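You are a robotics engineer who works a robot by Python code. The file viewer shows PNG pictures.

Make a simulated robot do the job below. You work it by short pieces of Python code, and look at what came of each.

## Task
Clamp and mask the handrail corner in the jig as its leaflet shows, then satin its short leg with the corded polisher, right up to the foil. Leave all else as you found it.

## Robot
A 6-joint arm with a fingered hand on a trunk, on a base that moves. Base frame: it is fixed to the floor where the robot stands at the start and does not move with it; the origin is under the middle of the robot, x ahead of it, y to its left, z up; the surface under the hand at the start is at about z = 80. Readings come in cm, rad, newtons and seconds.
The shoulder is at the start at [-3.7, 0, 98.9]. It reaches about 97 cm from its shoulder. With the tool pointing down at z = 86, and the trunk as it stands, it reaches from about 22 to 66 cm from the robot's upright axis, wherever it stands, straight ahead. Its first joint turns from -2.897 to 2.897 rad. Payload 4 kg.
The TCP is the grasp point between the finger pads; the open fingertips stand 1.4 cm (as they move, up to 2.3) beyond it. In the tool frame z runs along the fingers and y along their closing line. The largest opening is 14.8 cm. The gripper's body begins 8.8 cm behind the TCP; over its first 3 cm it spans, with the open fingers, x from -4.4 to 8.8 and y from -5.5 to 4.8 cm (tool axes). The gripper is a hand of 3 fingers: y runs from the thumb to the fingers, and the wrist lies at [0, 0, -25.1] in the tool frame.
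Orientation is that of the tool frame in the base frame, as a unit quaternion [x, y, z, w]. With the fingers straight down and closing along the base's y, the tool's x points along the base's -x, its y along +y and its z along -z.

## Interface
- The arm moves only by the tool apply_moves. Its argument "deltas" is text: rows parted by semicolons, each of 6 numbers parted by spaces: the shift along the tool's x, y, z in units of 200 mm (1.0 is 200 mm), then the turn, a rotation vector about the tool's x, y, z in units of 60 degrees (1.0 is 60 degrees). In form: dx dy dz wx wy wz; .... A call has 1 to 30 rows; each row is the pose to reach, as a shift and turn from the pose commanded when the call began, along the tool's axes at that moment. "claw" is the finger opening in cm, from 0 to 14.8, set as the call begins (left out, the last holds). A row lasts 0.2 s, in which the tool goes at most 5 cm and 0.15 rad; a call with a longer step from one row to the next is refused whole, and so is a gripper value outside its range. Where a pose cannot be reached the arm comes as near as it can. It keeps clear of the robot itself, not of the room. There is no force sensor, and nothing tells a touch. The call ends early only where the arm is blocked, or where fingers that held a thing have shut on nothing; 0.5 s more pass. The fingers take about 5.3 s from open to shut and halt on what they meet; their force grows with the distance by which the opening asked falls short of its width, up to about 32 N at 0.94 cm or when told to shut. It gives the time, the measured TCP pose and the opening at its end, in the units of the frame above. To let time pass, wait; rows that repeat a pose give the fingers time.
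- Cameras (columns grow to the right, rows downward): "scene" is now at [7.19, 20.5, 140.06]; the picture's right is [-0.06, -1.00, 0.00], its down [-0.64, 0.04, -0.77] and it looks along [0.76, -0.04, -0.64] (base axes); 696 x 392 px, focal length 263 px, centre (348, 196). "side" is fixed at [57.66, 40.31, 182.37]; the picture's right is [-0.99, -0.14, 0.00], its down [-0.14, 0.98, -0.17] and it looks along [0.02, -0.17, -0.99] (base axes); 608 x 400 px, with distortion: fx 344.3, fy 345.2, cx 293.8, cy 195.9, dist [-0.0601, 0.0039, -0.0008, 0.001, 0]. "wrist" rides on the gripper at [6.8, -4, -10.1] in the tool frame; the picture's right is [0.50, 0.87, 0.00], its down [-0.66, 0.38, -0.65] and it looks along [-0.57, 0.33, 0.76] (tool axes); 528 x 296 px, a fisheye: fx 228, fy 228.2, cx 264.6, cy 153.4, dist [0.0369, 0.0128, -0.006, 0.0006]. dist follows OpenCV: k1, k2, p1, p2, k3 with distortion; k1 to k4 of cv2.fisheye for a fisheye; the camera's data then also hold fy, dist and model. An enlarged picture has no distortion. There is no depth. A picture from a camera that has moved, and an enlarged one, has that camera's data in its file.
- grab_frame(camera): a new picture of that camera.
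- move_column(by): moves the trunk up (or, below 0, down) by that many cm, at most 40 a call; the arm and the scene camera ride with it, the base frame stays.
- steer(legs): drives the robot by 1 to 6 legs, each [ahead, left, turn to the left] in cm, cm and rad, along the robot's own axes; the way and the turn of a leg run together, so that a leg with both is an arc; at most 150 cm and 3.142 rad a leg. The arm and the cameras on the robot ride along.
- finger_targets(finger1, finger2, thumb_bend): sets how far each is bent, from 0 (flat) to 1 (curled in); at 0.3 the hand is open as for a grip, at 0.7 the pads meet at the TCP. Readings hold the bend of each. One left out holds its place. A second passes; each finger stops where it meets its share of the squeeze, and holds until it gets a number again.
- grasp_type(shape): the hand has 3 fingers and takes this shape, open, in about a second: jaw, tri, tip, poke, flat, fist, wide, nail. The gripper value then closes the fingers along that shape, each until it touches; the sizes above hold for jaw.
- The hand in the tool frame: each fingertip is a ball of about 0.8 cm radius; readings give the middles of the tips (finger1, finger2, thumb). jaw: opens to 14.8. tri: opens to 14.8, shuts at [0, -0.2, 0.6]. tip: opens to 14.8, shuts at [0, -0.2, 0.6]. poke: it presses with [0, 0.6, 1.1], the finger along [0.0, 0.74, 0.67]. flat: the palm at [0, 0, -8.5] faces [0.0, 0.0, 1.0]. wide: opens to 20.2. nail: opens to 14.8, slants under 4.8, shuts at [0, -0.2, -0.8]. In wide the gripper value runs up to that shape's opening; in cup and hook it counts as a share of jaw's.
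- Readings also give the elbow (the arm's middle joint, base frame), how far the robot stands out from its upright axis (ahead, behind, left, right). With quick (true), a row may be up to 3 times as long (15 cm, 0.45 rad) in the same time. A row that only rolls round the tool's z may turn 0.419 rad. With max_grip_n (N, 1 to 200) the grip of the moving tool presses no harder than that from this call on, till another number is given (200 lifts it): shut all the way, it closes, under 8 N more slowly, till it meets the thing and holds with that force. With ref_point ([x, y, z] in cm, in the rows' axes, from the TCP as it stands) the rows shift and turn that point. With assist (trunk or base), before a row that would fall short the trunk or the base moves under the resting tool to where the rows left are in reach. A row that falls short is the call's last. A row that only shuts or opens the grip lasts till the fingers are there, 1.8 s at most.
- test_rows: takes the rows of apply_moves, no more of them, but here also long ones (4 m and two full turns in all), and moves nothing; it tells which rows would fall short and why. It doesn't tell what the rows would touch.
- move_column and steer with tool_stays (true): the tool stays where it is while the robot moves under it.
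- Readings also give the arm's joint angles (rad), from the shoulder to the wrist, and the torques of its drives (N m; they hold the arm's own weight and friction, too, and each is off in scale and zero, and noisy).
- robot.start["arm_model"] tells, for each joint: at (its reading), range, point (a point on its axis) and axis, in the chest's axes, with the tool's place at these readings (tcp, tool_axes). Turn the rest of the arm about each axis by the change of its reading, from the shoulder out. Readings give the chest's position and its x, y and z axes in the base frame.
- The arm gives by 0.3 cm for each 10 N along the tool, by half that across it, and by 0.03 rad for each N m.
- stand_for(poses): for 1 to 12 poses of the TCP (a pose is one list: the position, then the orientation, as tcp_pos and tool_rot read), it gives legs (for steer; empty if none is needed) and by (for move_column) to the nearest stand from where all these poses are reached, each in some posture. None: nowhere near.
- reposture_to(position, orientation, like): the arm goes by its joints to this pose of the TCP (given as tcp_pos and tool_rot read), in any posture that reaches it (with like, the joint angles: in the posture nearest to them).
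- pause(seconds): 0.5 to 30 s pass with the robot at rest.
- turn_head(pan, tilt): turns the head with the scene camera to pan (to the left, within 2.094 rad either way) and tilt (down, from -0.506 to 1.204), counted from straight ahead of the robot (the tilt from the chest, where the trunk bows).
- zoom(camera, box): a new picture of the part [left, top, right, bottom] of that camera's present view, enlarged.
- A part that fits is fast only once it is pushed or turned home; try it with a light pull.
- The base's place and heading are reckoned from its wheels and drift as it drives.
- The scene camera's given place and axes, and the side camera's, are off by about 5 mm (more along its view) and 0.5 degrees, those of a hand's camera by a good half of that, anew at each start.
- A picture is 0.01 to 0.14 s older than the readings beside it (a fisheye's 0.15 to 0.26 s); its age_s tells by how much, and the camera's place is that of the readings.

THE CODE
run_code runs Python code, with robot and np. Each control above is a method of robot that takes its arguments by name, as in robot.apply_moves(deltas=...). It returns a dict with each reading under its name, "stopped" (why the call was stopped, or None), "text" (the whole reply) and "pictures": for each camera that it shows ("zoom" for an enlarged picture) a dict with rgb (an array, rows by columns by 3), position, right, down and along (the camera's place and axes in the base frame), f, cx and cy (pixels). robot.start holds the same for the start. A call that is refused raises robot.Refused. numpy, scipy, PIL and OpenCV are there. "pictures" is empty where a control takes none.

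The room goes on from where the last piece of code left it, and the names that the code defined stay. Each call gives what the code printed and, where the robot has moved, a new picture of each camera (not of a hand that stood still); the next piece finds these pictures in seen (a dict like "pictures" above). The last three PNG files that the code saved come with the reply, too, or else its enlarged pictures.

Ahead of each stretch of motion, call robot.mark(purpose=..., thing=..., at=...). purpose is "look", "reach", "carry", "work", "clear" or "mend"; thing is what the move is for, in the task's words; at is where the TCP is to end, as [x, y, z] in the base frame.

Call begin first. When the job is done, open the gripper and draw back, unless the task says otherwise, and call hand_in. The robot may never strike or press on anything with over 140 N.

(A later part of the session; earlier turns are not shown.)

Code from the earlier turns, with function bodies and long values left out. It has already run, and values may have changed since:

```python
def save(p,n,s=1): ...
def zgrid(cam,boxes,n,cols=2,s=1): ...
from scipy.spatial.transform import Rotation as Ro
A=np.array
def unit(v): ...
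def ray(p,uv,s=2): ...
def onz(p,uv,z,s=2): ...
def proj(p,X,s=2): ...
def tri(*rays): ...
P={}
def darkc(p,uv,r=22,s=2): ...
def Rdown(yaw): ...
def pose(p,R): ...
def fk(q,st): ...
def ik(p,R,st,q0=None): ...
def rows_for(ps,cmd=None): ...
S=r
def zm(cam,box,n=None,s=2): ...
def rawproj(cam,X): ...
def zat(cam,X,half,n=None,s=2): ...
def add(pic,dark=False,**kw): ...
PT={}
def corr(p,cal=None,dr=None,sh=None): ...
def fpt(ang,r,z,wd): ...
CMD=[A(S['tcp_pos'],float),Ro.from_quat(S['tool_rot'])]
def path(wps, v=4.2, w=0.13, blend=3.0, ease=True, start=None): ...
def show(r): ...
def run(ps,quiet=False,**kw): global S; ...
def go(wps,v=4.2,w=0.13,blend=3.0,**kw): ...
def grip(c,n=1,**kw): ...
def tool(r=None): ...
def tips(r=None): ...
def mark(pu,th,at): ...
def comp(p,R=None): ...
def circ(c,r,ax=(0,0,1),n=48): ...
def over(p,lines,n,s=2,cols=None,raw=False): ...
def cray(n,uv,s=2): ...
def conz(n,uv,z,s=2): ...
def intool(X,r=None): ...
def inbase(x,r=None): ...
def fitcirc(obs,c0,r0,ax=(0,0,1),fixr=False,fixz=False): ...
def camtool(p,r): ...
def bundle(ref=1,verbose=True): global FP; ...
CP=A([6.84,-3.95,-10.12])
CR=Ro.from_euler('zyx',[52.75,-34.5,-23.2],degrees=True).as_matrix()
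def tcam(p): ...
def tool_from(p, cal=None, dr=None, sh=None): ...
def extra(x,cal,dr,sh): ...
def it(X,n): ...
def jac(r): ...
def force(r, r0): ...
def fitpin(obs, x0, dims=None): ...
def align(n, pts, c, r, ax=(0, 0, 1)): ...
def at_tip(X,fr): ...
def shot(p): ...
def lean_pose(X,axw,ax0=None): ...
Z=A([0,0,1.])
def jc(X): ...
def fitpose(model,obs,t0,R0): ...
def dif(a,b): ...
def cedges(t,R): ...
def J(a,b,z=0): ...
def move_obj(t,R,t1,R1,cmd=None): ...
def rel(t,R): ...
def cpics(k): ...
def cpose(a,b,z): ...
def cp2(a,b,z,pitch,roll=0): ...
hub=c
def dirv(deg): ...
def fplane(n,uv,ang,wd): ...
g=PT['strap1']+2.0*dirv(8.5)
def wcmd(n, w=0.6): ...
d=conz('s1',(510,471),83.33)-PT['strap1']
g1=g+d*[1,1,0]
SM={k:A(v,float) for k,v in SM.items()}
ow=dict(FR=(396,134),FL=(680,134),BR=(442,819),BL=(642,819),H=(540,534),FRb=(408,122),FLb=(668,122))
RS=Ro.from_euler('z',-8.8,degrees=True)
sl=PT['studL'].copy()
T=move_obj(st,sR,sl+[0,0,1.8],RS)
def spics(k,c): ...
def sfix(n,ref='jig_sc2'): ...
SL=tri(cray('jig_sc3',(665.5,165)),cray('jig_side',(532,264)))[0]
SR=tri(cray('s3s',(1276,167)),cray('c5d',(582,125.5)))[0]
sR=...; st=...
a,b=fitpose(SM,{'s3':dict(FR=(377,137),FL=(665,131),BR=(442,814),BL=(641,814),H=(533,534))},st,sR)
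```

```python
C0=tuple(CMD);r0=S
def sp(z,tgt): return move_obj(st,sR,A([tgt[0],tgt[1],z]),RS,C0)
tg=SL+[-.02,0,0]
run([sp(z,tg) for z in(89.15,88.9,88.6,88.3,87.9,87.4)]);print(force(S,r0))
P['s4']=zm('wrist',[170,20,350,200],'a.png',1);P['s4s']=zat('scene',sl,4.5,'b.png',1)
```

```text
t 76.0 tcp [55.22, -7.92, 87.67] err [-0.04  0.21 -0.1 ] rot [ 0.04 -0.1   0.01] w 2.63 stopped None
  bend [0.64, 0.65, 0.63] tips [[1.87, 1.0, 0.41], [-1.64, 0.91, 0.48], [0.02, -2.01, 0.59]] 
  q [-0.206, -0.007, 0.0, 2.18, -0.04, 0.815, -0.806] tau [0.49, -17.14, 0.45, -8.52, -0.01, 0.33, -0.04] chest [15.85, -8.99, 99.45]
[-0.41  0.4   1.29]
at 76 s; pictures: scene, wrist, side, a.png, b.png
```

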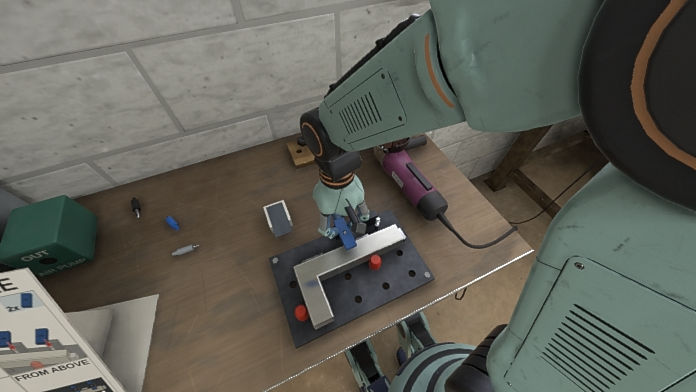

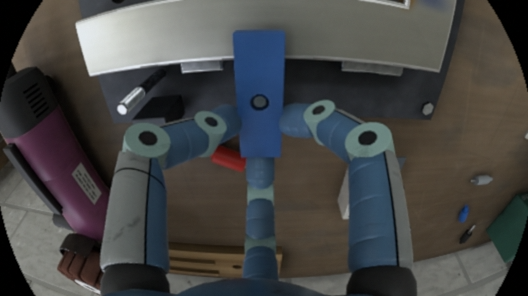

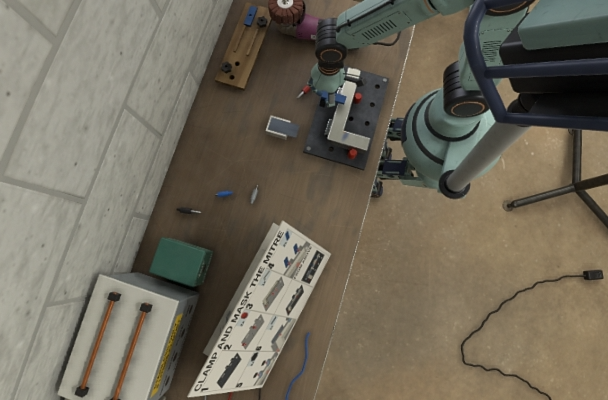

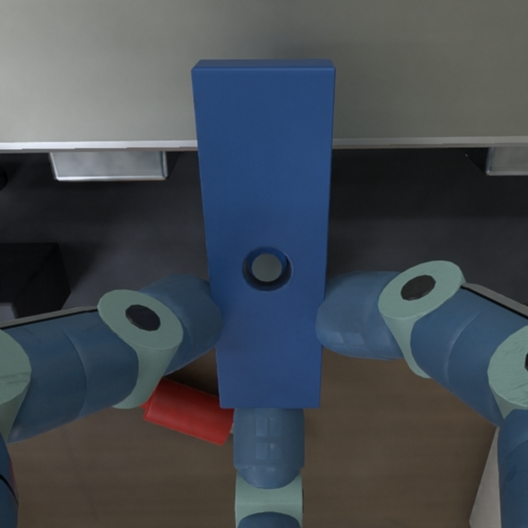

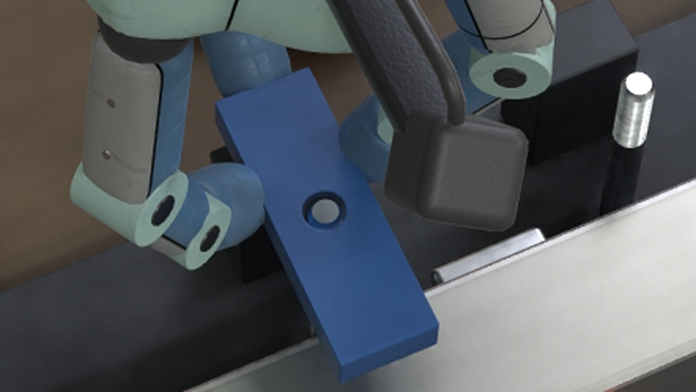

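```python
run([sp(z,tg) for z in(87.0,86.5,86.15,85.95)]);print(force(S,r0))
mark('clear','blue strap',CMD[0]+[0,0,6])
grip(4.2)
def hand_pts(p,R,claw):
    r=claw/2+.8;out=[]
    dj=(np.interp(r,[2,2.75,4.5,8.2],[3.5,4.15,5.45,7.85]),np.interp(r,[2,4.5,8.2],[-.9,-1.25,-1.5]));mj=(np.interp(r,[2,2.75,4.5,8.2],[5.1,5.5,6.4,6.7]),np.interp(r,[2,4.5,8.2],[-3.9,-4.5,-4.65]))
    for ang in(30,150,270):
        ch=[fpt(ang,r,.6,0),fpt(ang,*dj,0),fpt(ang,*mj,0),fpt(ang,3.7,-9.3,0),fpt(ang,3.5,-12,0)]
        for (a,b),rad in zip(zip(ch,ch[1:]),(.85,.95,1.1,1.5)):
            out+=[np.r_[a+(b-a)*t,rad] for t in np.linspace(0,1,6)]
    out+=[np.r_[0,0,z,3.8] for z in(-12,-15,-18)]+[np.r_[CP+[.6,-.35,-.9],1.8],np.r_[5,-2.9,-12,1]]
    o=A(out);o[:,:3]=R.apply(o[:,:3])+p;return o
def dcyl(o,c,r,z0,z1):
    a=np.linalg.norm(o[:,:2]-A(c)[:2],axis=1)-r;b=np.maximum(z0-o[:,2],o[:,2]-z1)
    return float((np.where((a>0)|(b>0),np.hypot(np.maximum(a,0),np.maximum(b,0)),np.maximum(a,b))-o[:,3]).min())
for d in(2.2,2.6,2.9,3.2):
    g=PT['strap2']+d*dirv(261.4);g[2]=83.0
    o=hand_pts(g,Rdown(-128.6),3.8);print(d,g,dcyl(o,PT['knob2'],1.75,81,83.6),dcyl(o,hub,5.4,87,92),ik(g+[0,0,3],Rdown(-128.6),S))
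print([ (np.round(np.linalg.norm(X[:2]),2),np.round(np.degrees(np.arctan2(X[1],X[0])))) for X in [conz('tray_side',uv,83.55)-conz('tray_side',(752,186),83.55) for uv in((765,146),(799,175),(786,216),(740,228),(708,199),(720,157))]])
print([ (np.round(np.linalg.norm(X[:2]),2),np.round(np.degrees(np.arctan2(X[1],X[0])))) for X in [conz('s1s',uv,83.55)-conz('s1s',(150,423),83.55) for uv in((155,354),(243,388),(242,460),(146,499),(55,462),(64,390))]])
```

```text
t 77.7 tcp [55.26, -8.12, 86.33] err [-0.    0.01  0.01] rot [ 0.07  0.01 -0.1 ] w 2.67 stopped None
  bend [0.64, 0.65, 0.63] tips [[1.87, 1.0, 0.41], [-1.64, 0.91, 0.48], [-0.08, -1.96, 0.48]] 
  q [-0.202, 0.021, 0.0, 2.196, -0.042, 0.773, -0.806] tau [1.0, -15.66, 0.59, -6.5, -0.16, 0.53, -0.07] chest [15.85, -8.98, 99.45]
[-2.3  -0.77 -2.44]
t 78.7 tcp [55.21, -8.09, 86.13] err [-0.05  0.04 -0.19] rot [ 0.07  0.01 -0.1 ] w 4.27 stopped None
  bend [0.59, 0.59, 0.58] tips [[2.52, 1.41, 0.63], [-2.55, 1.43, 0.63], [0.01, -2.86, 0.6]] 
  q [-0.202, 0.023, 0.0, 2.197, -0.04, 0.771, -0.808] tau [0.43, -16.9, 0.73, -7.91, 0.04, 0.25, -0.06] chest [15.85, -8.99, 99.45]
2.2 [ 83.04 -37.11  83.  ] -0.45258681079405677 0.9241303417047946 (array([0.26, 0.92, 0.  , 0.6 , 0.05, 1.43, 0.25]), 0.0)
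2.6 [ 82.98 -37.51  83.  ] -0.18786641138106508 0.8601011594339076 (array([0.27, 0.92, 0.  , 0.58, 0.05, 1.44, 0.25]), 0.0)
2.9 [ 82.94 -37.81  83.  ] 0.05479027188626917 0.8260577657399959 (array([0.27, 0.93, 0.  , 0.57, 0.05, 1.45, 0.24]), 0.0)
3.2 [ 82.89 -38.1   83.  ] 0.3148173651188635 0.8041875452933342 (array([0.28, 0.94, 0.  , 0.56, 0.06, 1.45, 0.24]), 0.0)
[(np.float64(1.79), np.float64(-97.0)), (np.float64(1.87), np.float64(-157.0)), (np.float64(1.86), np.float64(144.0)), (np.float64(1.85), np.float64(85.0)), (np.float64(1.78), np.float64(26.0)), (np.float64(1.78), np.float64(-37.0))]
[(np.float64(1.75), np.float64(-30.0)), (np.float64(1.75), np.float64(-93.0)), (np.float64(1.9), np.float64(-152.0)), (np.float64(1.87), np.float64(150.0)), (np.float64(1.8), np.float64(89.0)), (np.float64(1.78), np.float64(29.0))]
at 79 s; pictures: scene, wrist, side
```

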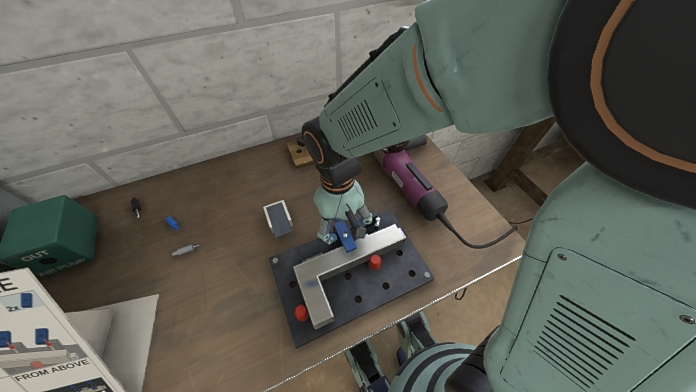

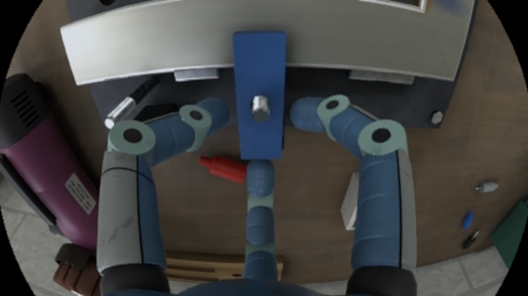

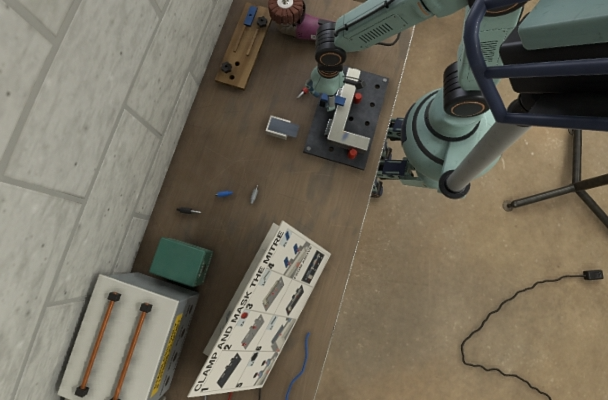

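```python
g=PT['strap2']+2.7*dirv(261.4);g[2]=82.95;Rg=Rdown(-128.6)
ps=path([(CMD[0]+[.2,0,7],CMD[1]),((80,-18,92),Rdown(-110)),((84,-31,88.5),Rg),(g+[0,0,3.2],Rg)])
print([round(dcyl(hand_pts(p,R,4),hub,5.4,87,92),1) for p,R in ps],[round(dcyl(hand_pts(p,R,4),PT['knob2'],1.8,81,83.6),1) for p,R in ps][-6:])
t=robot.test_rows(deltas=rows_for(ps))['text'];print(t)
assert 'every row' in t
mark('reach','second blue strap',g)
run(ps,claw=3.8)
P['s1']=zm('wrist',[150,0,380,230],'a.png');wcmd('s1');P['s1d']=zat('side',PT['strap2'],7,'b.png');P['polw2']=zm('wrist',[380,0,528,200],'c.png');wcmd('polw2')
```

```text
[20.5, 20.6, 20.2, 18.2, 16.0, 14.1, 12.4, 11.0, 9.9, 9.1, 8.6, 8.5, 7.7, 5.9, 5.0, 4.2, 2.1, 1.1, 0.8] [7.8, 5.5, 4.2, 2.5, 1.7, 1.8]
every row is in reach
fingertips at the last pose, as now bent (base frame): [[85.6, -36.5, 85.5], [82.4, -40.4, 85.5], [80.6, -35.7, 85.5]]
t 83.0 tcp [82.86, -37.61, 85.99] err [-0.11 -0.   -0.16] rot [-0.05 -0.15  0.3 ] w 3.83 stopped None
  bend [0.6, 0.6, 0.59] tips [[2.27, 1.27, 0.51], [-2.29, 1.28, 0.48], [0.02, -2.75, 0.59]] 
  q [0.274, 0.922, 0.0, 0.588, 0.056, 1.436, 0.237] tau [1.96, -36.06, 0.57, -10.6, -0.12, 0.22, 0.01] chest [15.84, -8.97, 99.45]
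at 83 s; pictures: scene, wrist, side, a.png, b.png, c.png
```

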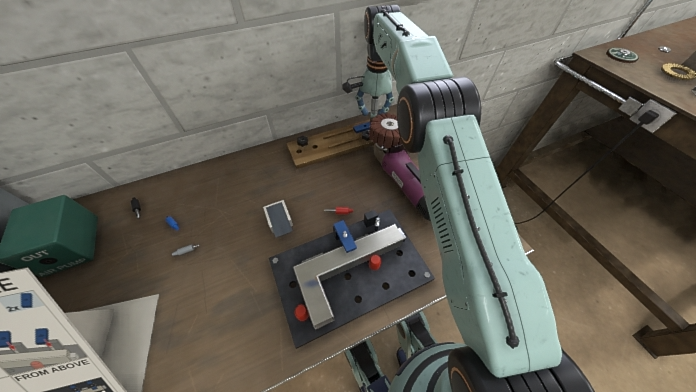

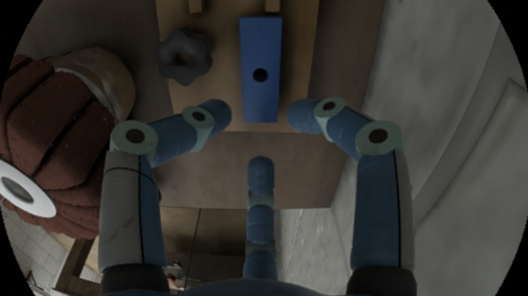

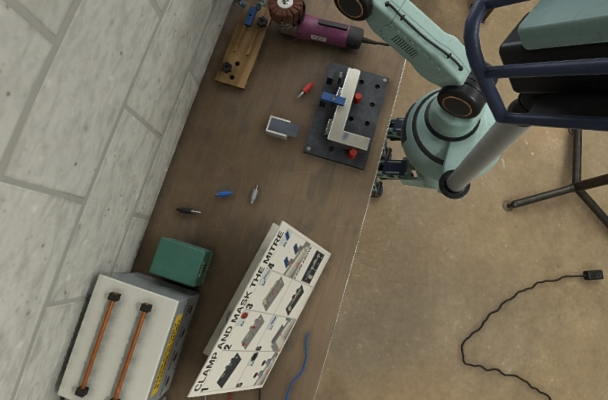

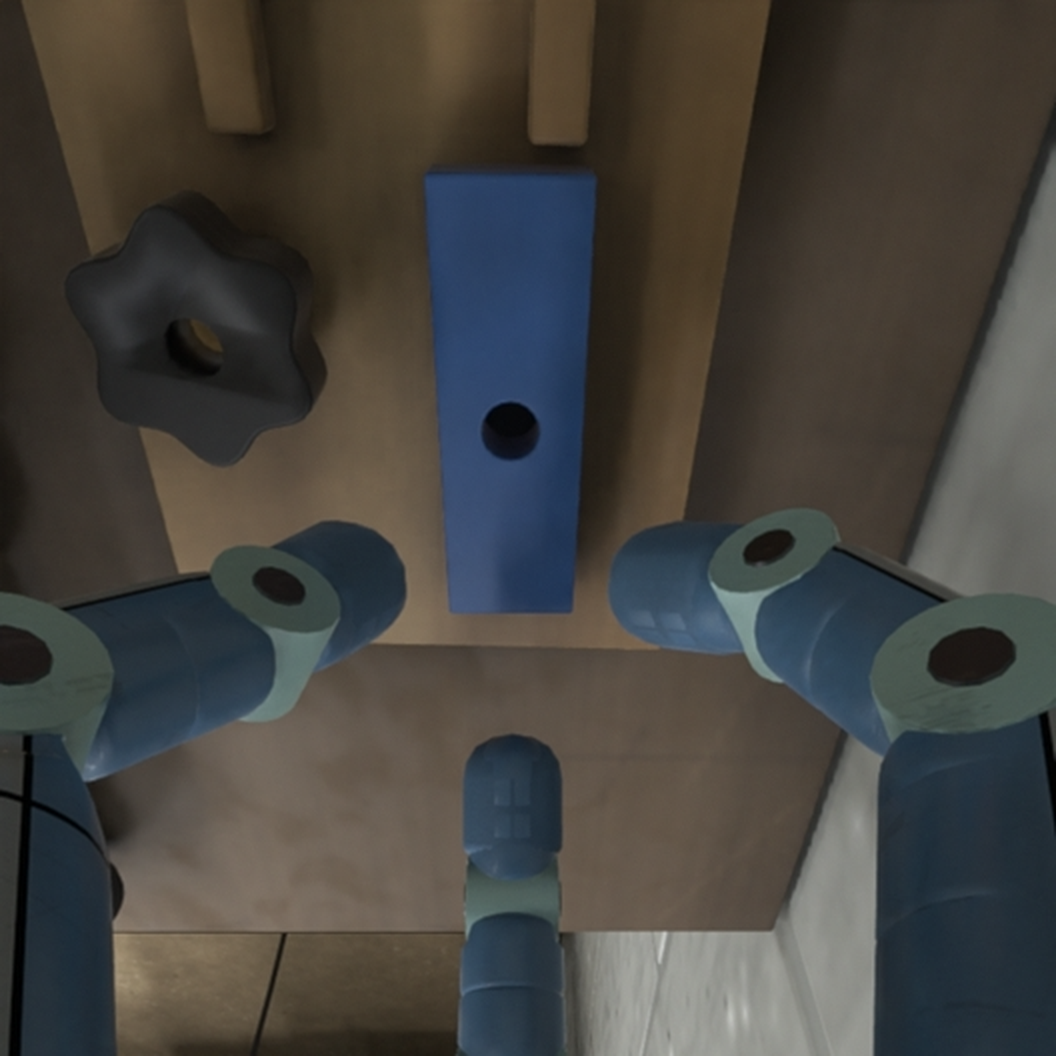

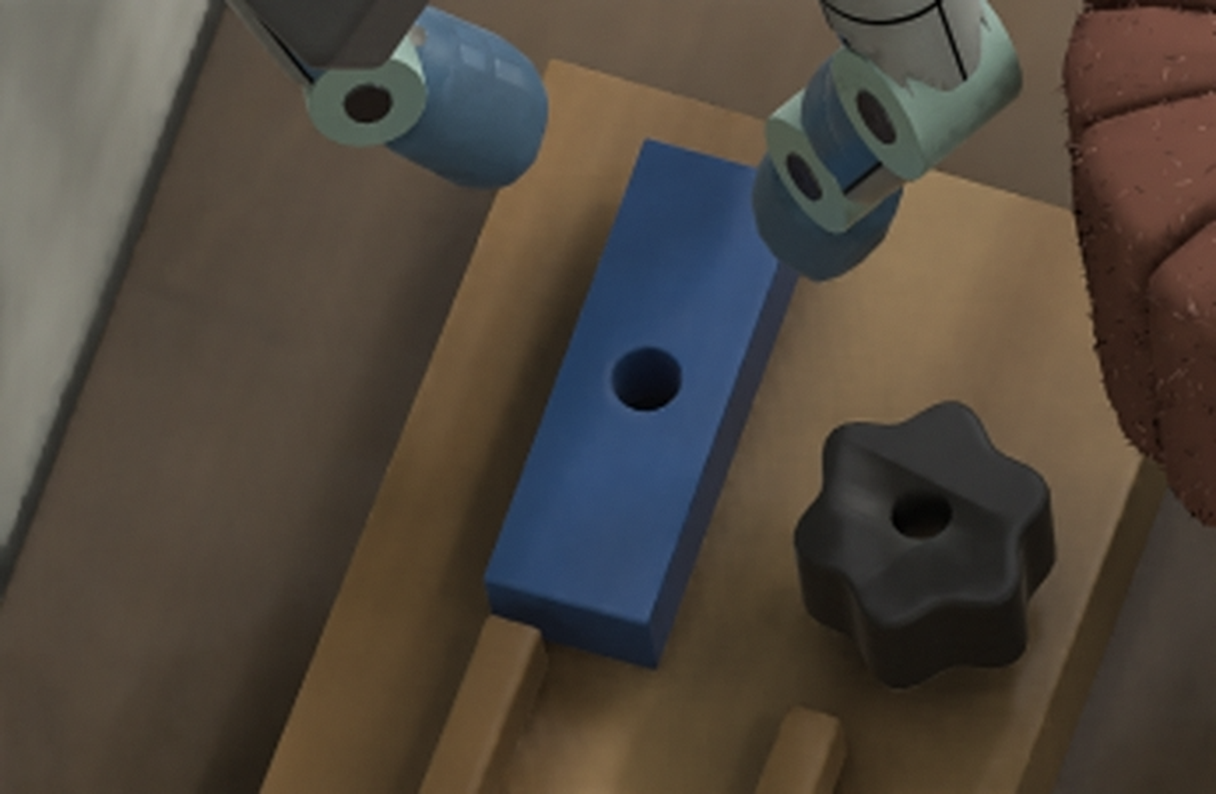

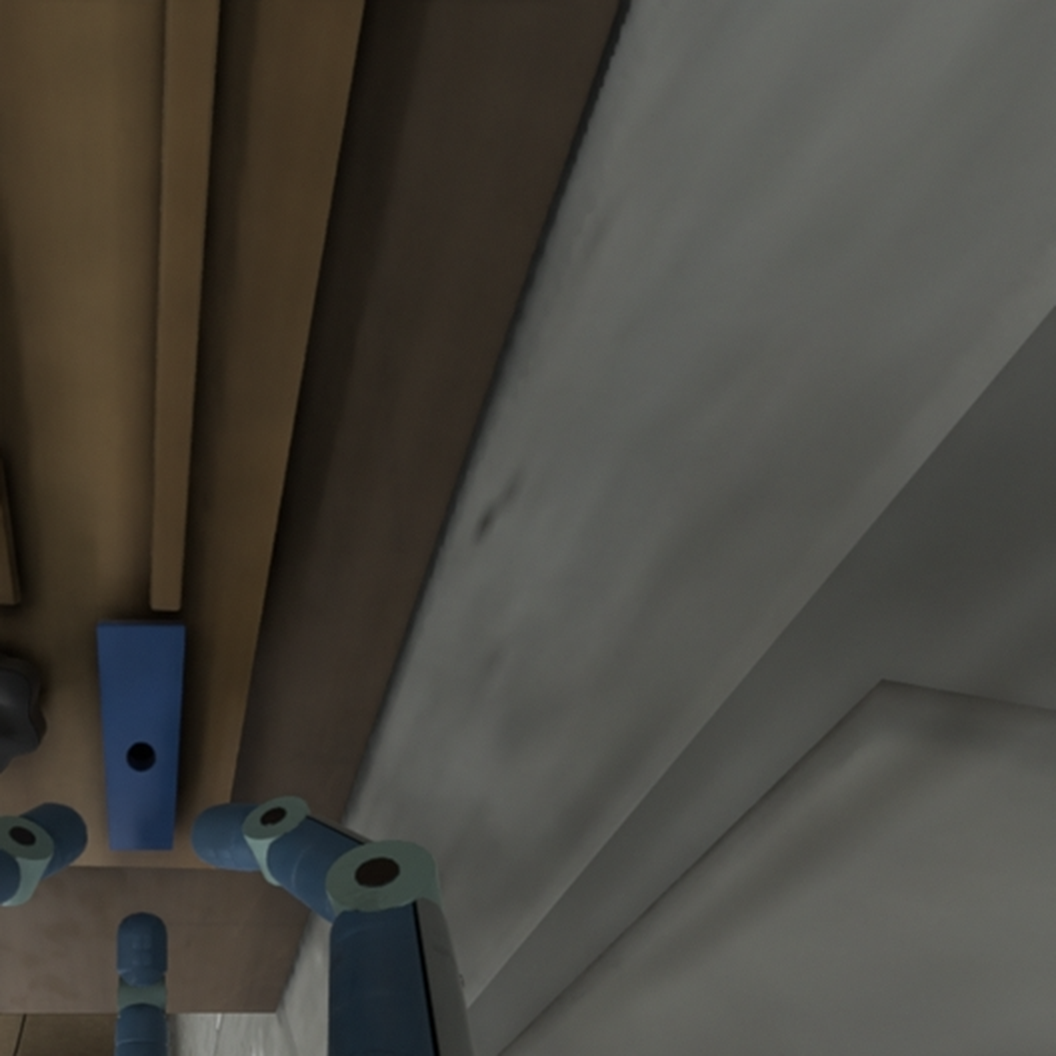

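```python
P['polw2']=zm('wrist',[0,30,150,250],'c.png');wcmd('polw2')
a,b=fitpose(SM,{'s1':dict(FR=(425,176),FL=(597,177),BR=(449,614),BL=(573,612),H=(510,431))},PT['strap2'],Ro.from_euler('z',261.4,degrees=True));print(a,b.as_euler('ZYX',degrees=True),PT['strap2'])
d=conz('s1',(510,431),82.58)-PT['strap2'];print(d,conz('s1',(194,346),83.59),PT['knob2'])
print('knob hole',fitcirc([('s1',[(164,340),(185,318),(223,352),(205,375)])],PT['knob2'],.4,fixz=True))
k2=conz('s1',(194,346),83.59)
print([ (np.round(np.linalg.norm(X[:2]),2),np.round(np.degrees(np.arctan2(X[1],X[0])))) for X in [conz('s1',uv,83.5)-k2 for uv in((156,206),(283,273),(309,412),(226,466),(105,410),(66,283),(120,245),(97,350),(172,435),(255,437))]])
g1=g+d*[.5,.5,0];g1[2]=82.95;r0=S
go([(g1,CMD[1])],v=1.3);print(force(S,r0))
grip(0,max_grip_n=10)
mark('carry','second blue strap',SR+2.5*dirv(-8.8))
go([(g1+[0,0,2.6],CMD[1])],v=1.2)
P['s2']=zm('wrist',[170,10,350,190],'a.png');wcmd('s2');P['s2d']=zat('side',PT['strap2']+[0,0,3],6,'b.png')
```

```text
res [ 0. -1. -1. -0.  2. -0. -2. -0.  1.  2.]
[ 83.33 -35.02  82.53] [-99.05   1.38  -2.3 ] [ 83.37 -34.94  82.58]
[-0.05 -0.03 -0.  ] [ 79.08 -32.7   83.59] [ 79.05 -32.66  83.59]
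knob hole (array([ 79.07, -32.71,  83.59]), np.float64(0.40217836155408976), np.float64(0.010298991297448157))
[(np.float64(1.72), np.float64(84.0)), (np.float64(1.71), np.float64(24.0)), (np.float64(1.77), np.float64(-42.0)), (np.float64(1.84), np.float64(-98.0)), (np.float64(1.89), np.float64(-158.0)), (np.float64(1.78), np.float64(145.0)), (np.float64(1.44), np.float64(110.0)), (np.float64(1.46), np.float64(175.0)), (np.float64(1.52), np.float64(-127.0)), (np.float64(1.48), np.float64(-76.0))]
t 84.3 tcp [82.89, -37.54, 83.01] err [-0.05  0.08  0.06] rot [-0.05 -0.15  0.3 ] w 3.85 stopped None
  bend [0.6, 0.6, 0.59] tips [[2.27, 1.27, 0.51], [-2.29, 1.28, 0.48], [0.02, -2.75, 0.59]] 
  q [0.271, 0.927, 0.0, 0.661, 0.056, 1.356, 0.237] tau [1.74, -33.23, 0.71, -8.08, 0.08, 0.08, -0.07] chest [15.82, -8.97, 99.45]
[-1.35  0.77 -4.16]
t 85.8 tcp [82.87, -37.5, 82.97] err [-0.07  0.12  0.02] rot [-0.05 -0.15  0.3 ] w 2.77 stopped None
  bend [0.64, 0.66, 0.63] tips [[1.58, 1.12, 0.5], [-1.47, 0.8, 0.32], [0.02, -1.95, 0.54]] 
  q [0.271, 0.927, 0.0, 0.663, 0.058, 1.356, 0.236] tau [2.48, -33.49, 0.97, -10.07, -0.2, -0.11, -0.02] chest [15.82, -8.97, 99.45]
t 87.3 tcp [82.85, -37.56, 85.56] err [-0.09  0.06  0.01] rot [-0.16 -0.2   0.3 ] w 2.74 stopped None
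  bend [0.64, 0.67, 0.63] tips [[1.65, 1.03, 0.53], [-1.3, 0.73, 0.3], [0.02, -1.95, 0.54]] 
  q [0.272, 0.915, 0.0, 0.616, 0.054, 1.414, 0.239] tau [2.09, -37.26, 0.69, -11.43, 0.03, 0.32, -0.01] chest [15.86, -8.99, 99.45]
at 87 s; pictures: scene, wrist, side, c.png, a.png, b.png
```

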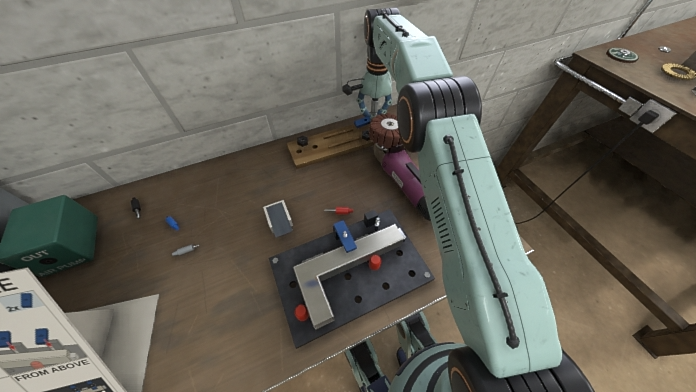

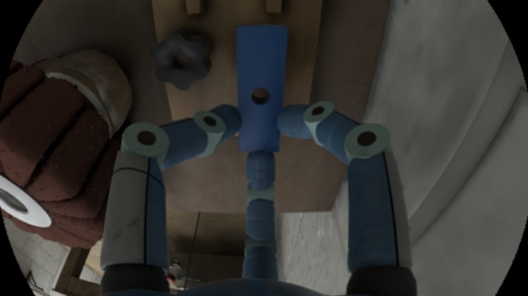

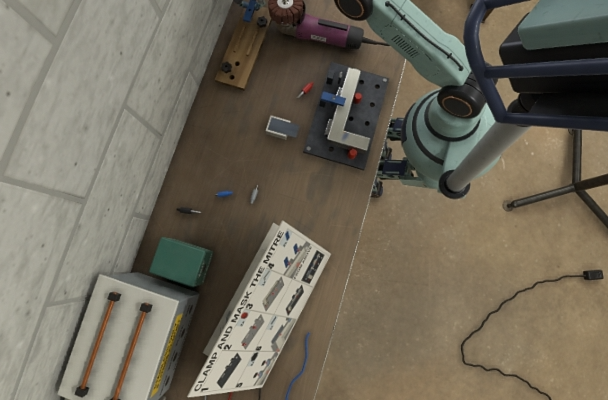

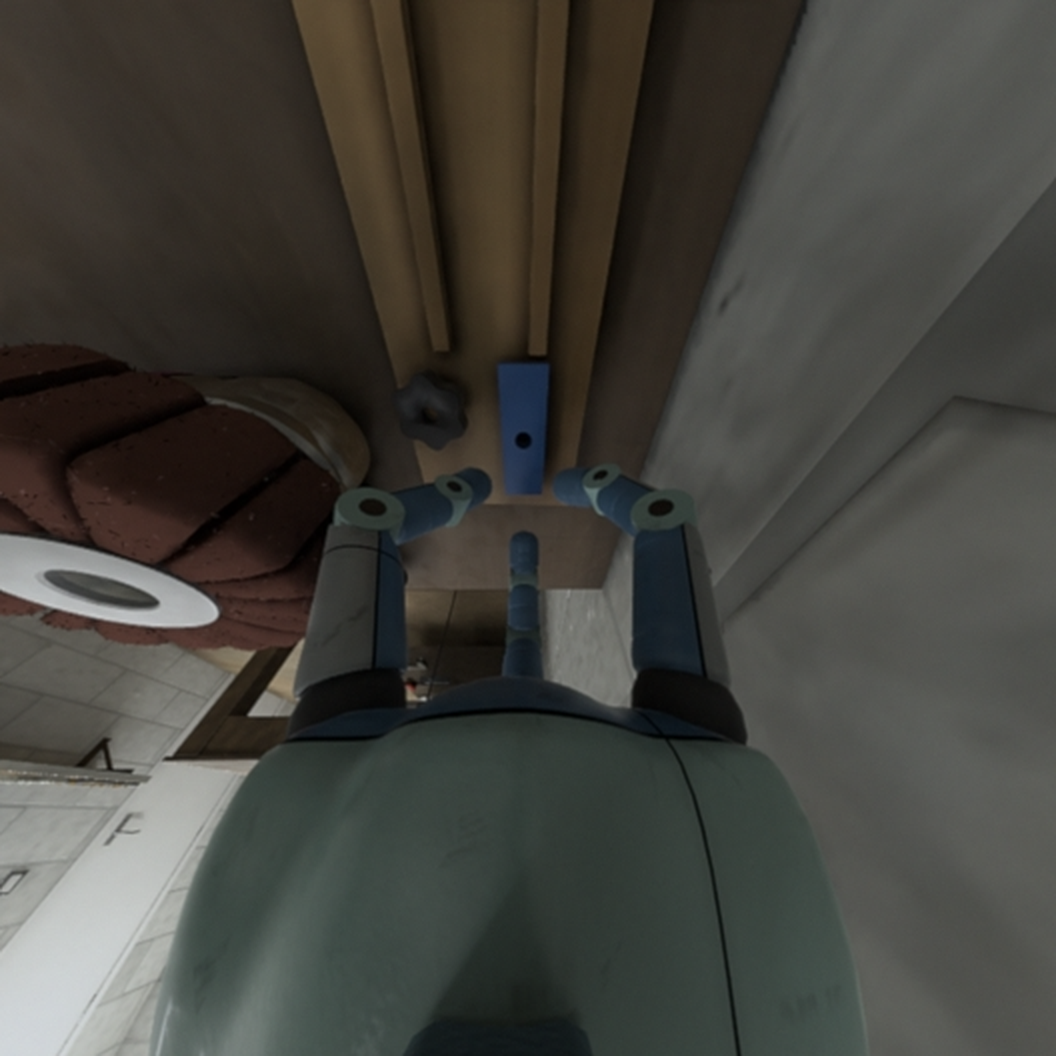

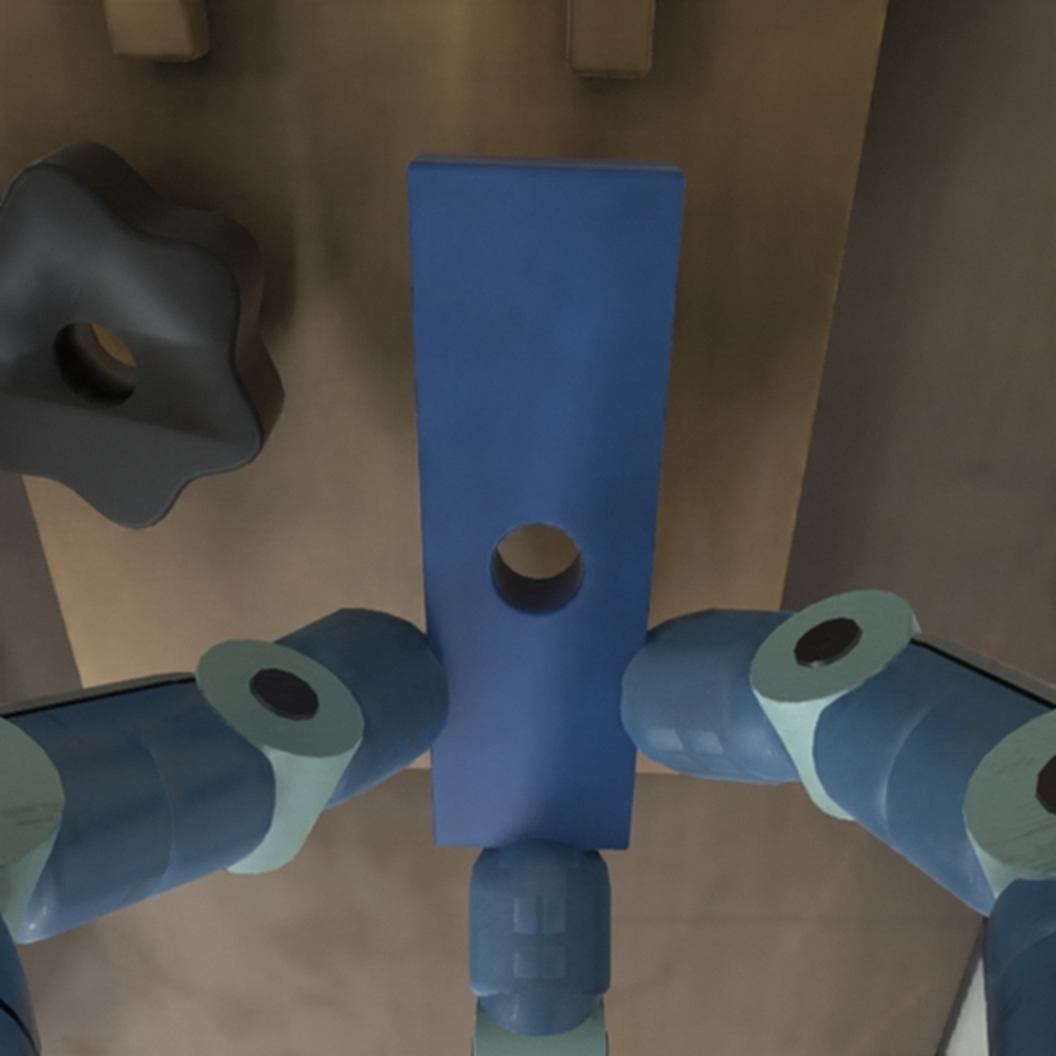

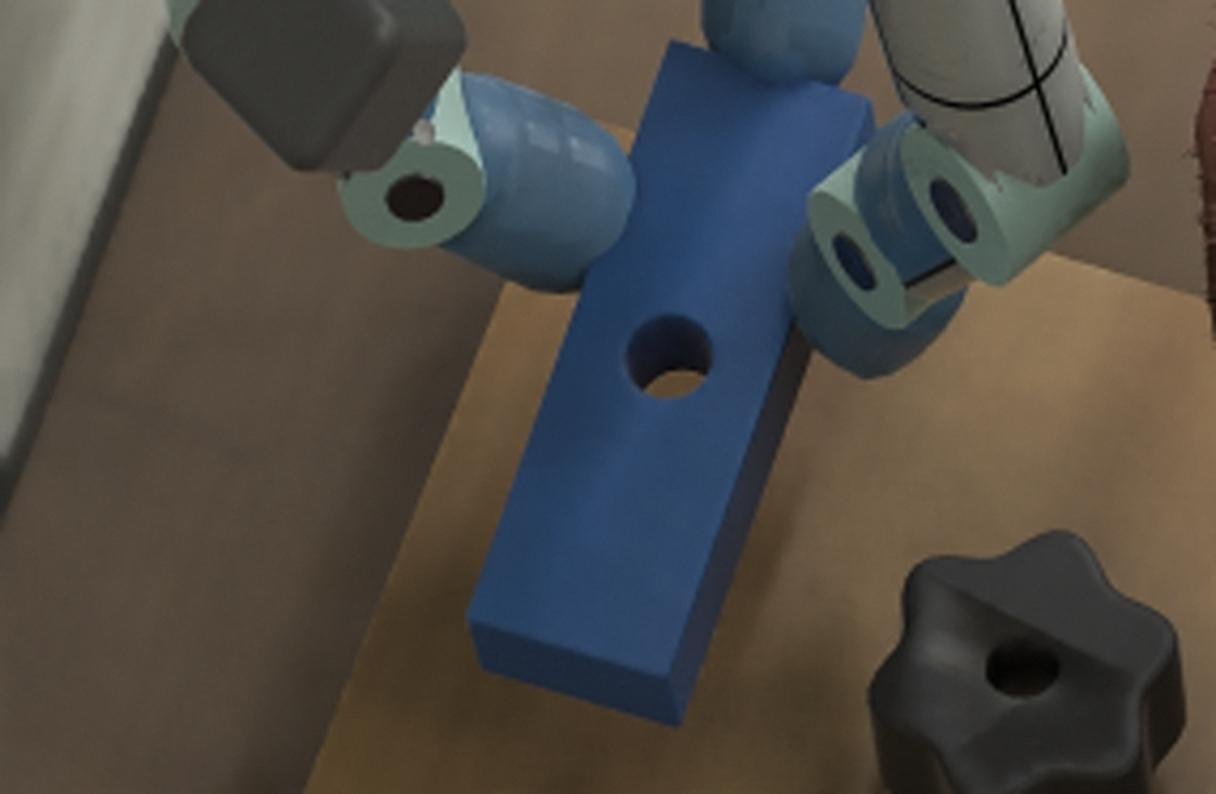

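```python
st,sR=fitpose(SM,{'s2':dict(FR=(408,164),FL=(685,172),BR=(434,847),BL=(630,850),H=(537,568)),'s2d':dict(H=(669,356),FL=(467,618),FR=(670,678),BL=(670,39),BR=(868,98),FRb=(680,728))},PT['strap2']+[0,0,2.6],Ro.from_euler('z',261.4,degrees=True))
print(st,sR.as_euler('ZYX',degrees=True))
T=move_obj(st,sR,SR+[0.1,0,1.7],RS)
ps=path([((84,-31,88.5),CMD[1]),((80,-20,92),Rdown(-112)),(T[0]+[3,0,3],T[1]),T],v=3.3,w=.12)
print([round(dcyl(hand_pts(p,R,2.8),hub,5.4,87,92),1) for p,R in ps])
run(ps)
spics('s3',SR);sfix('s3s')
```

```text
res [ 1. -2. -1. -2.  7. -3.  1. -1.  4.  0.  2. -0.  2. -1. -1. -2.  4. -2.  4. -3.  1.  1.]
[ 83.35 -35.1   84.76] [-99.72  -4.22   0.96]
[1.2, 1.8, 3.3, 4.6, 4.9, 5.6, 6.6, 6.9, 6.4, 6.2, 6.3, 6.5, 7.1, 7.8, 8.7, 9.8, 11.1, 12.6, 13.7, 14.2, 14.5]
t 92.0 tcp [54.32, -15.77, 89.75] err [ 0.03  0.08 -0.12] rot [-0.04  0.03 -0.24] w 2.77 stopped None
  bend [0.64, 0.66, 0.63] tips [[1.64, 0.88, 0.41], [-1.55, 0.87, 0.32], [0.02, -1.95, 0.54]] 
  q [0.01, -0.04, 0.0, 2.147, -0.019, 0.906, -1.063] tau [0.15, -15.47, 0.56, -9.47, -0.11, 0.43, 0.01] chest [15.86, -8.99, 99.45]
at 92 s; pictures: scene, wrist, side, a.png, b.png, c.png
```

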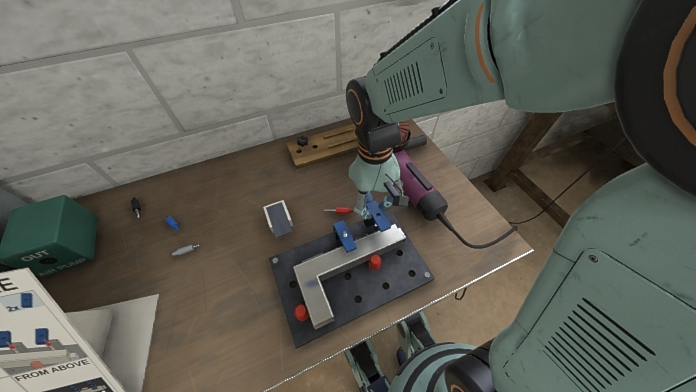

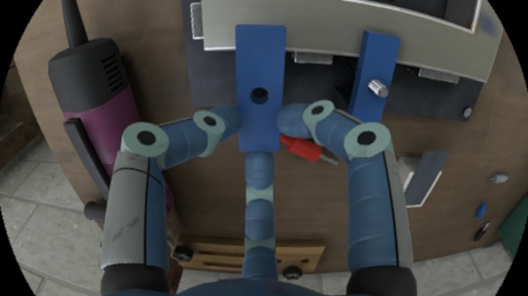

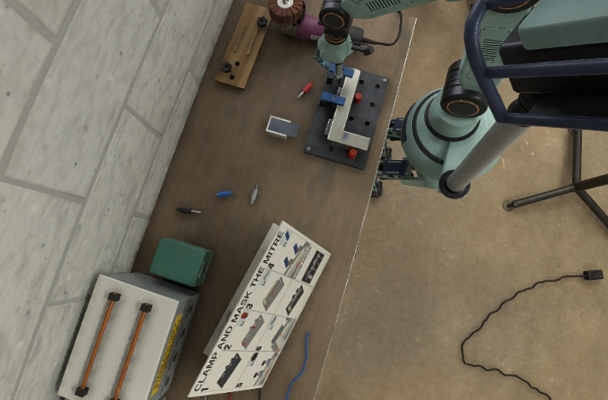

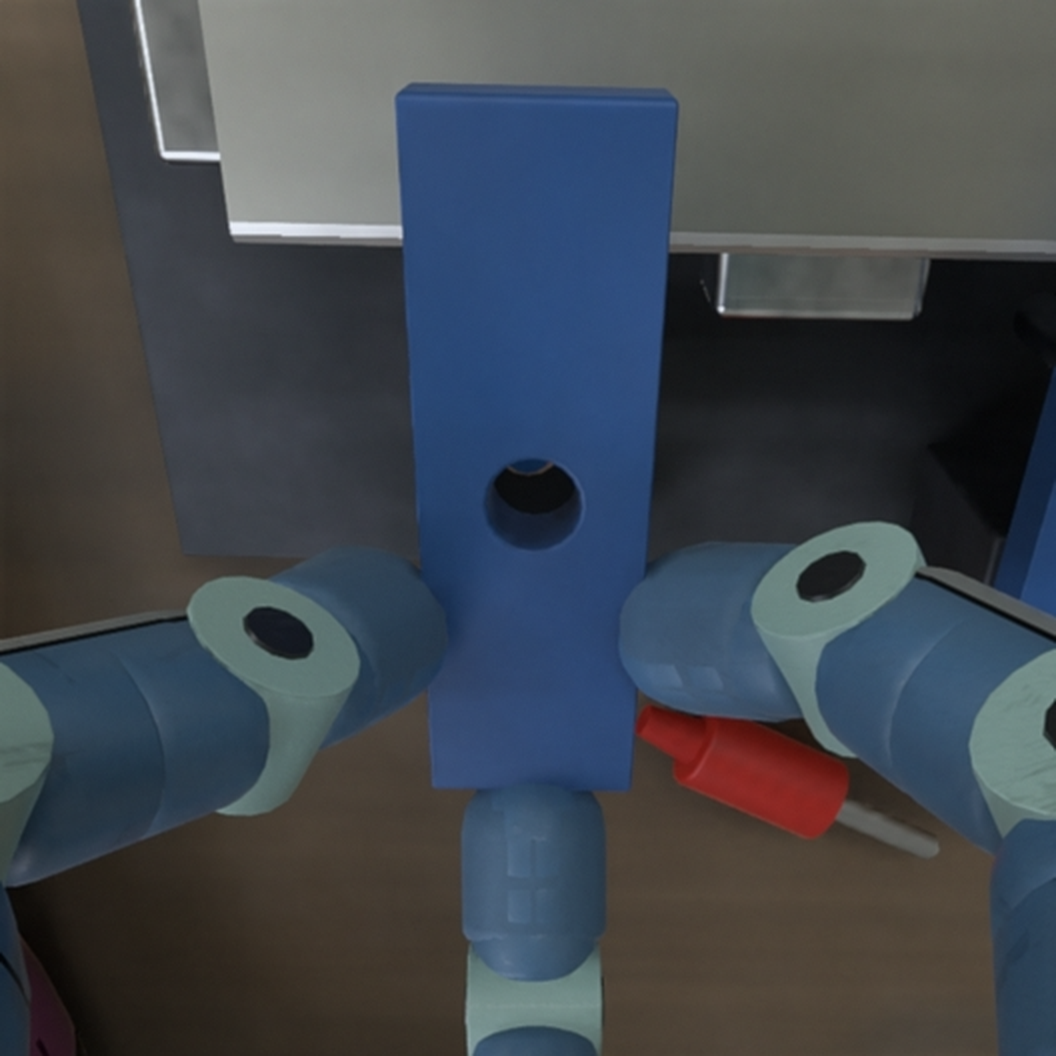

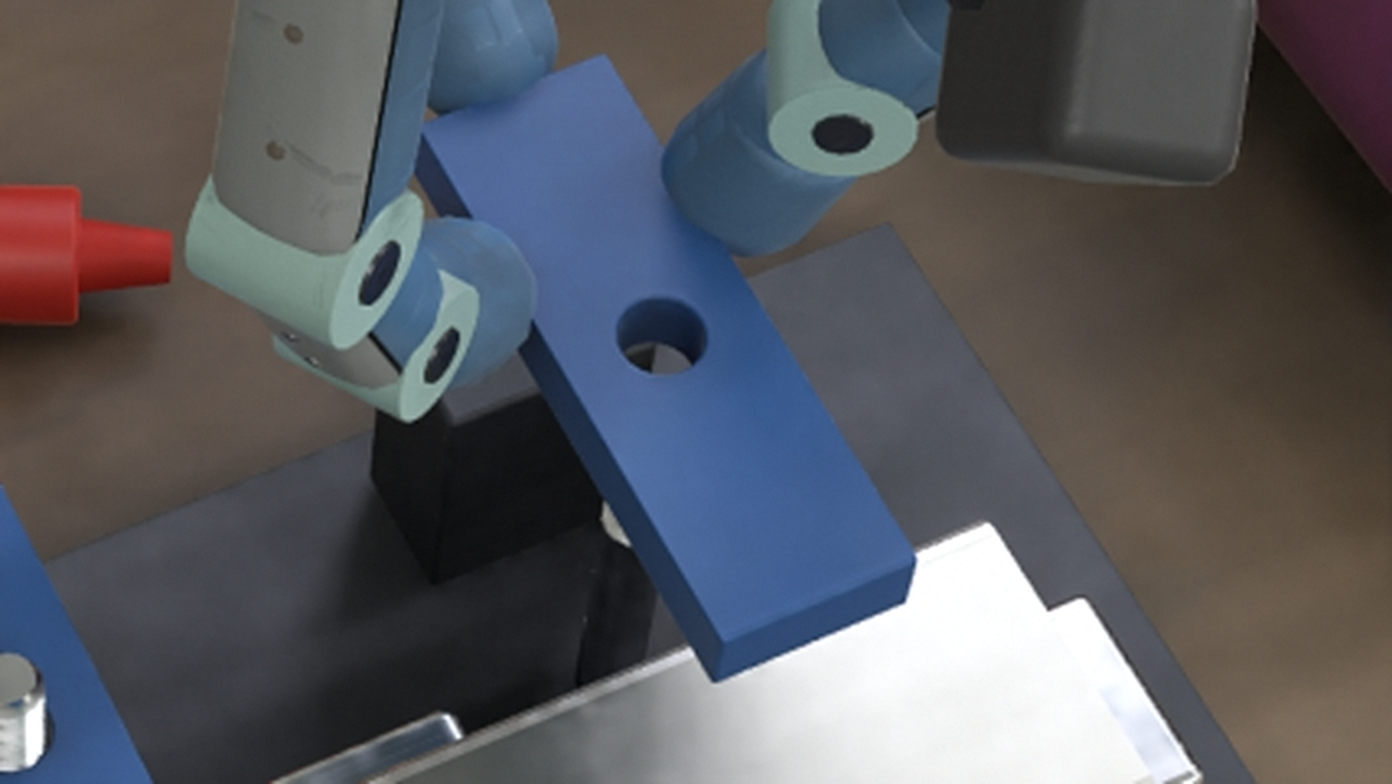

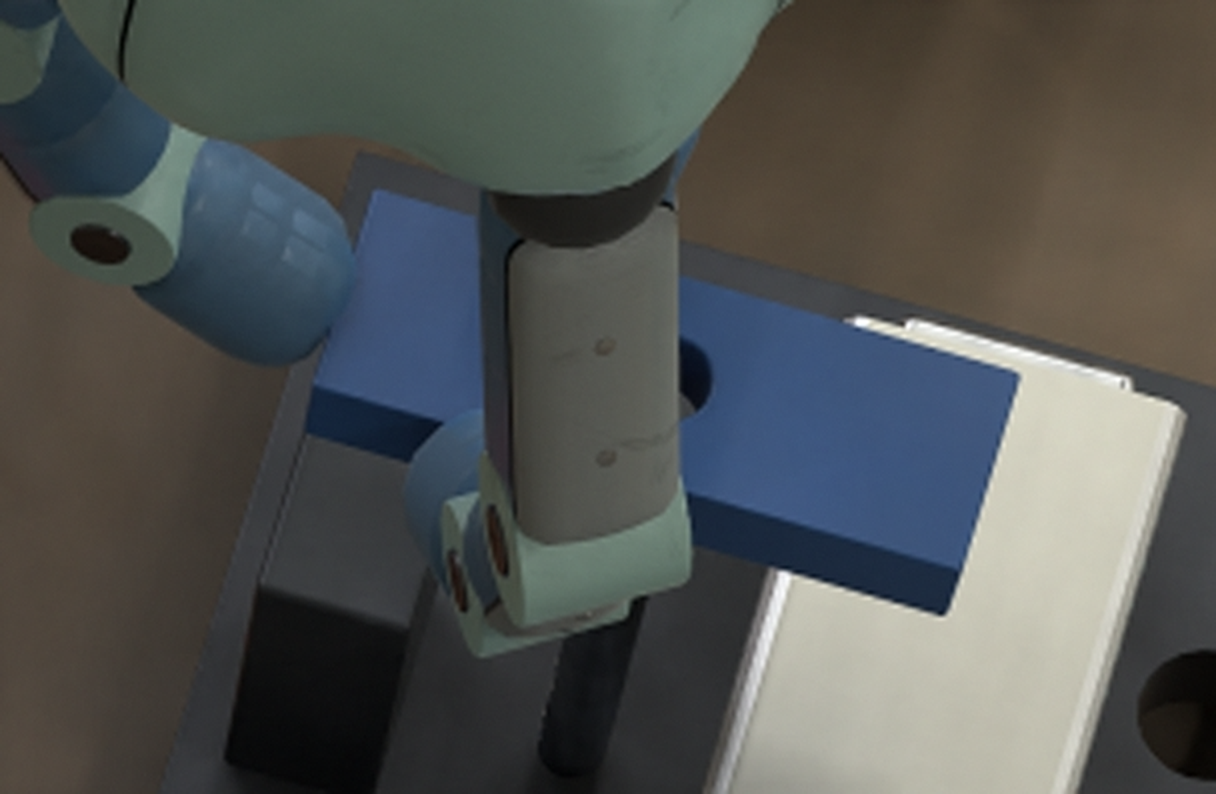

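```python
P['polw3']=zm('wrist',[35,20,190,270]);wcmd('polw3')
st,sR=fitpose(SM,{'s3s':dict(H=(661,337),FL=(724,643),FR=(917,558),BR=(606,55),BL=(421,125),FLb=(715,684),FRb=(906,601)),'s3d':dict(BR=(373,189),BL=(312,386),FL=(958,569),FR=(1021,373),FLb=(947,616))},SR+[0,0,1.8],RS)
print(st,sR.as_euler('ZYX',degrees=True),'hole bottom',st-sR.apply(Z)*.98,SR)
a,b=fitpose(SM,{'s3':dict(FR=(395,97),FL=(679,102),BR=(432,789),BL=(631,791),H=(534,504))},st,sR);print(a,b.as_euler('ZYX',degrees=True),a-b.apply(Z)*.98)
print('stud in wrist',fitcirc([('s3',[(507,467),(519,473),(531,475),(544,471),(552,465)])],SR,.36,fixr=True,fixz=True))
assert np.linalg.norm((st-SR)[:2])<.4
C0=tuple(CMD);r0=S;tg=SR
run([sp(z,tg) for z in(89.1,88.85,88.55,88.25,87.9,87.4)]);print(force(S,r0))
P['s4']=zm('wrist',[170,20,350,200],'a.png',1);P['s4s']=zat('scene',SR,4.5,'b.png',1)
```

```text
res [-0. -0. -3. -1.  0.  2. -1. -0. -1.  2. -1.  2.  2.  4. -2. -1. -5. -2.  2. -0.  1. -2. -0. -2.]
[ 51.67 -15.41  89.26] [-9.64  0.88 -1.4 ] hole bottom [ 51.65 -15.43  88.28] [ 51.61 -15.48  87.57]
res [ 1. -1. -1. -0.  3. -0. -3. -0.  0.  5.]
[ 51.75 -15.49  89.3 ] [-8.85  0.71 -1.46] [ 51.73 -15.51  88.32]
stud in wrist (array([ 51.67, -15.6 ,  87.57]), np.float64(0.3600187880722712), np.float64(0.005443371237015826))
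t 93.5 tcp [54.25, -16.01, 87.9] err [ 0.02 -0.11 -0.15] rot [-0.1   0.25 -0.14] w 2.7 stopped None
  bend [0.64, 0.66, 0.63] tips [[1.7, 0.94, 0.57], [-1.64, 0.77, 0.37], [0.02, -1.95, 0.54]] 
  q [0.03, -0.016, 0.0, 2.178, 0.014, 0.84, -1.122] tau [0.55, -16.02, 0.51, -8.56, -0.04, 0.29, 0.0] chest [15.86, -8.99, 99.45]
[-1.88 -0.45  1.23]
at 94 s; pictures: scene, wrist, side, a.png, b.png
```

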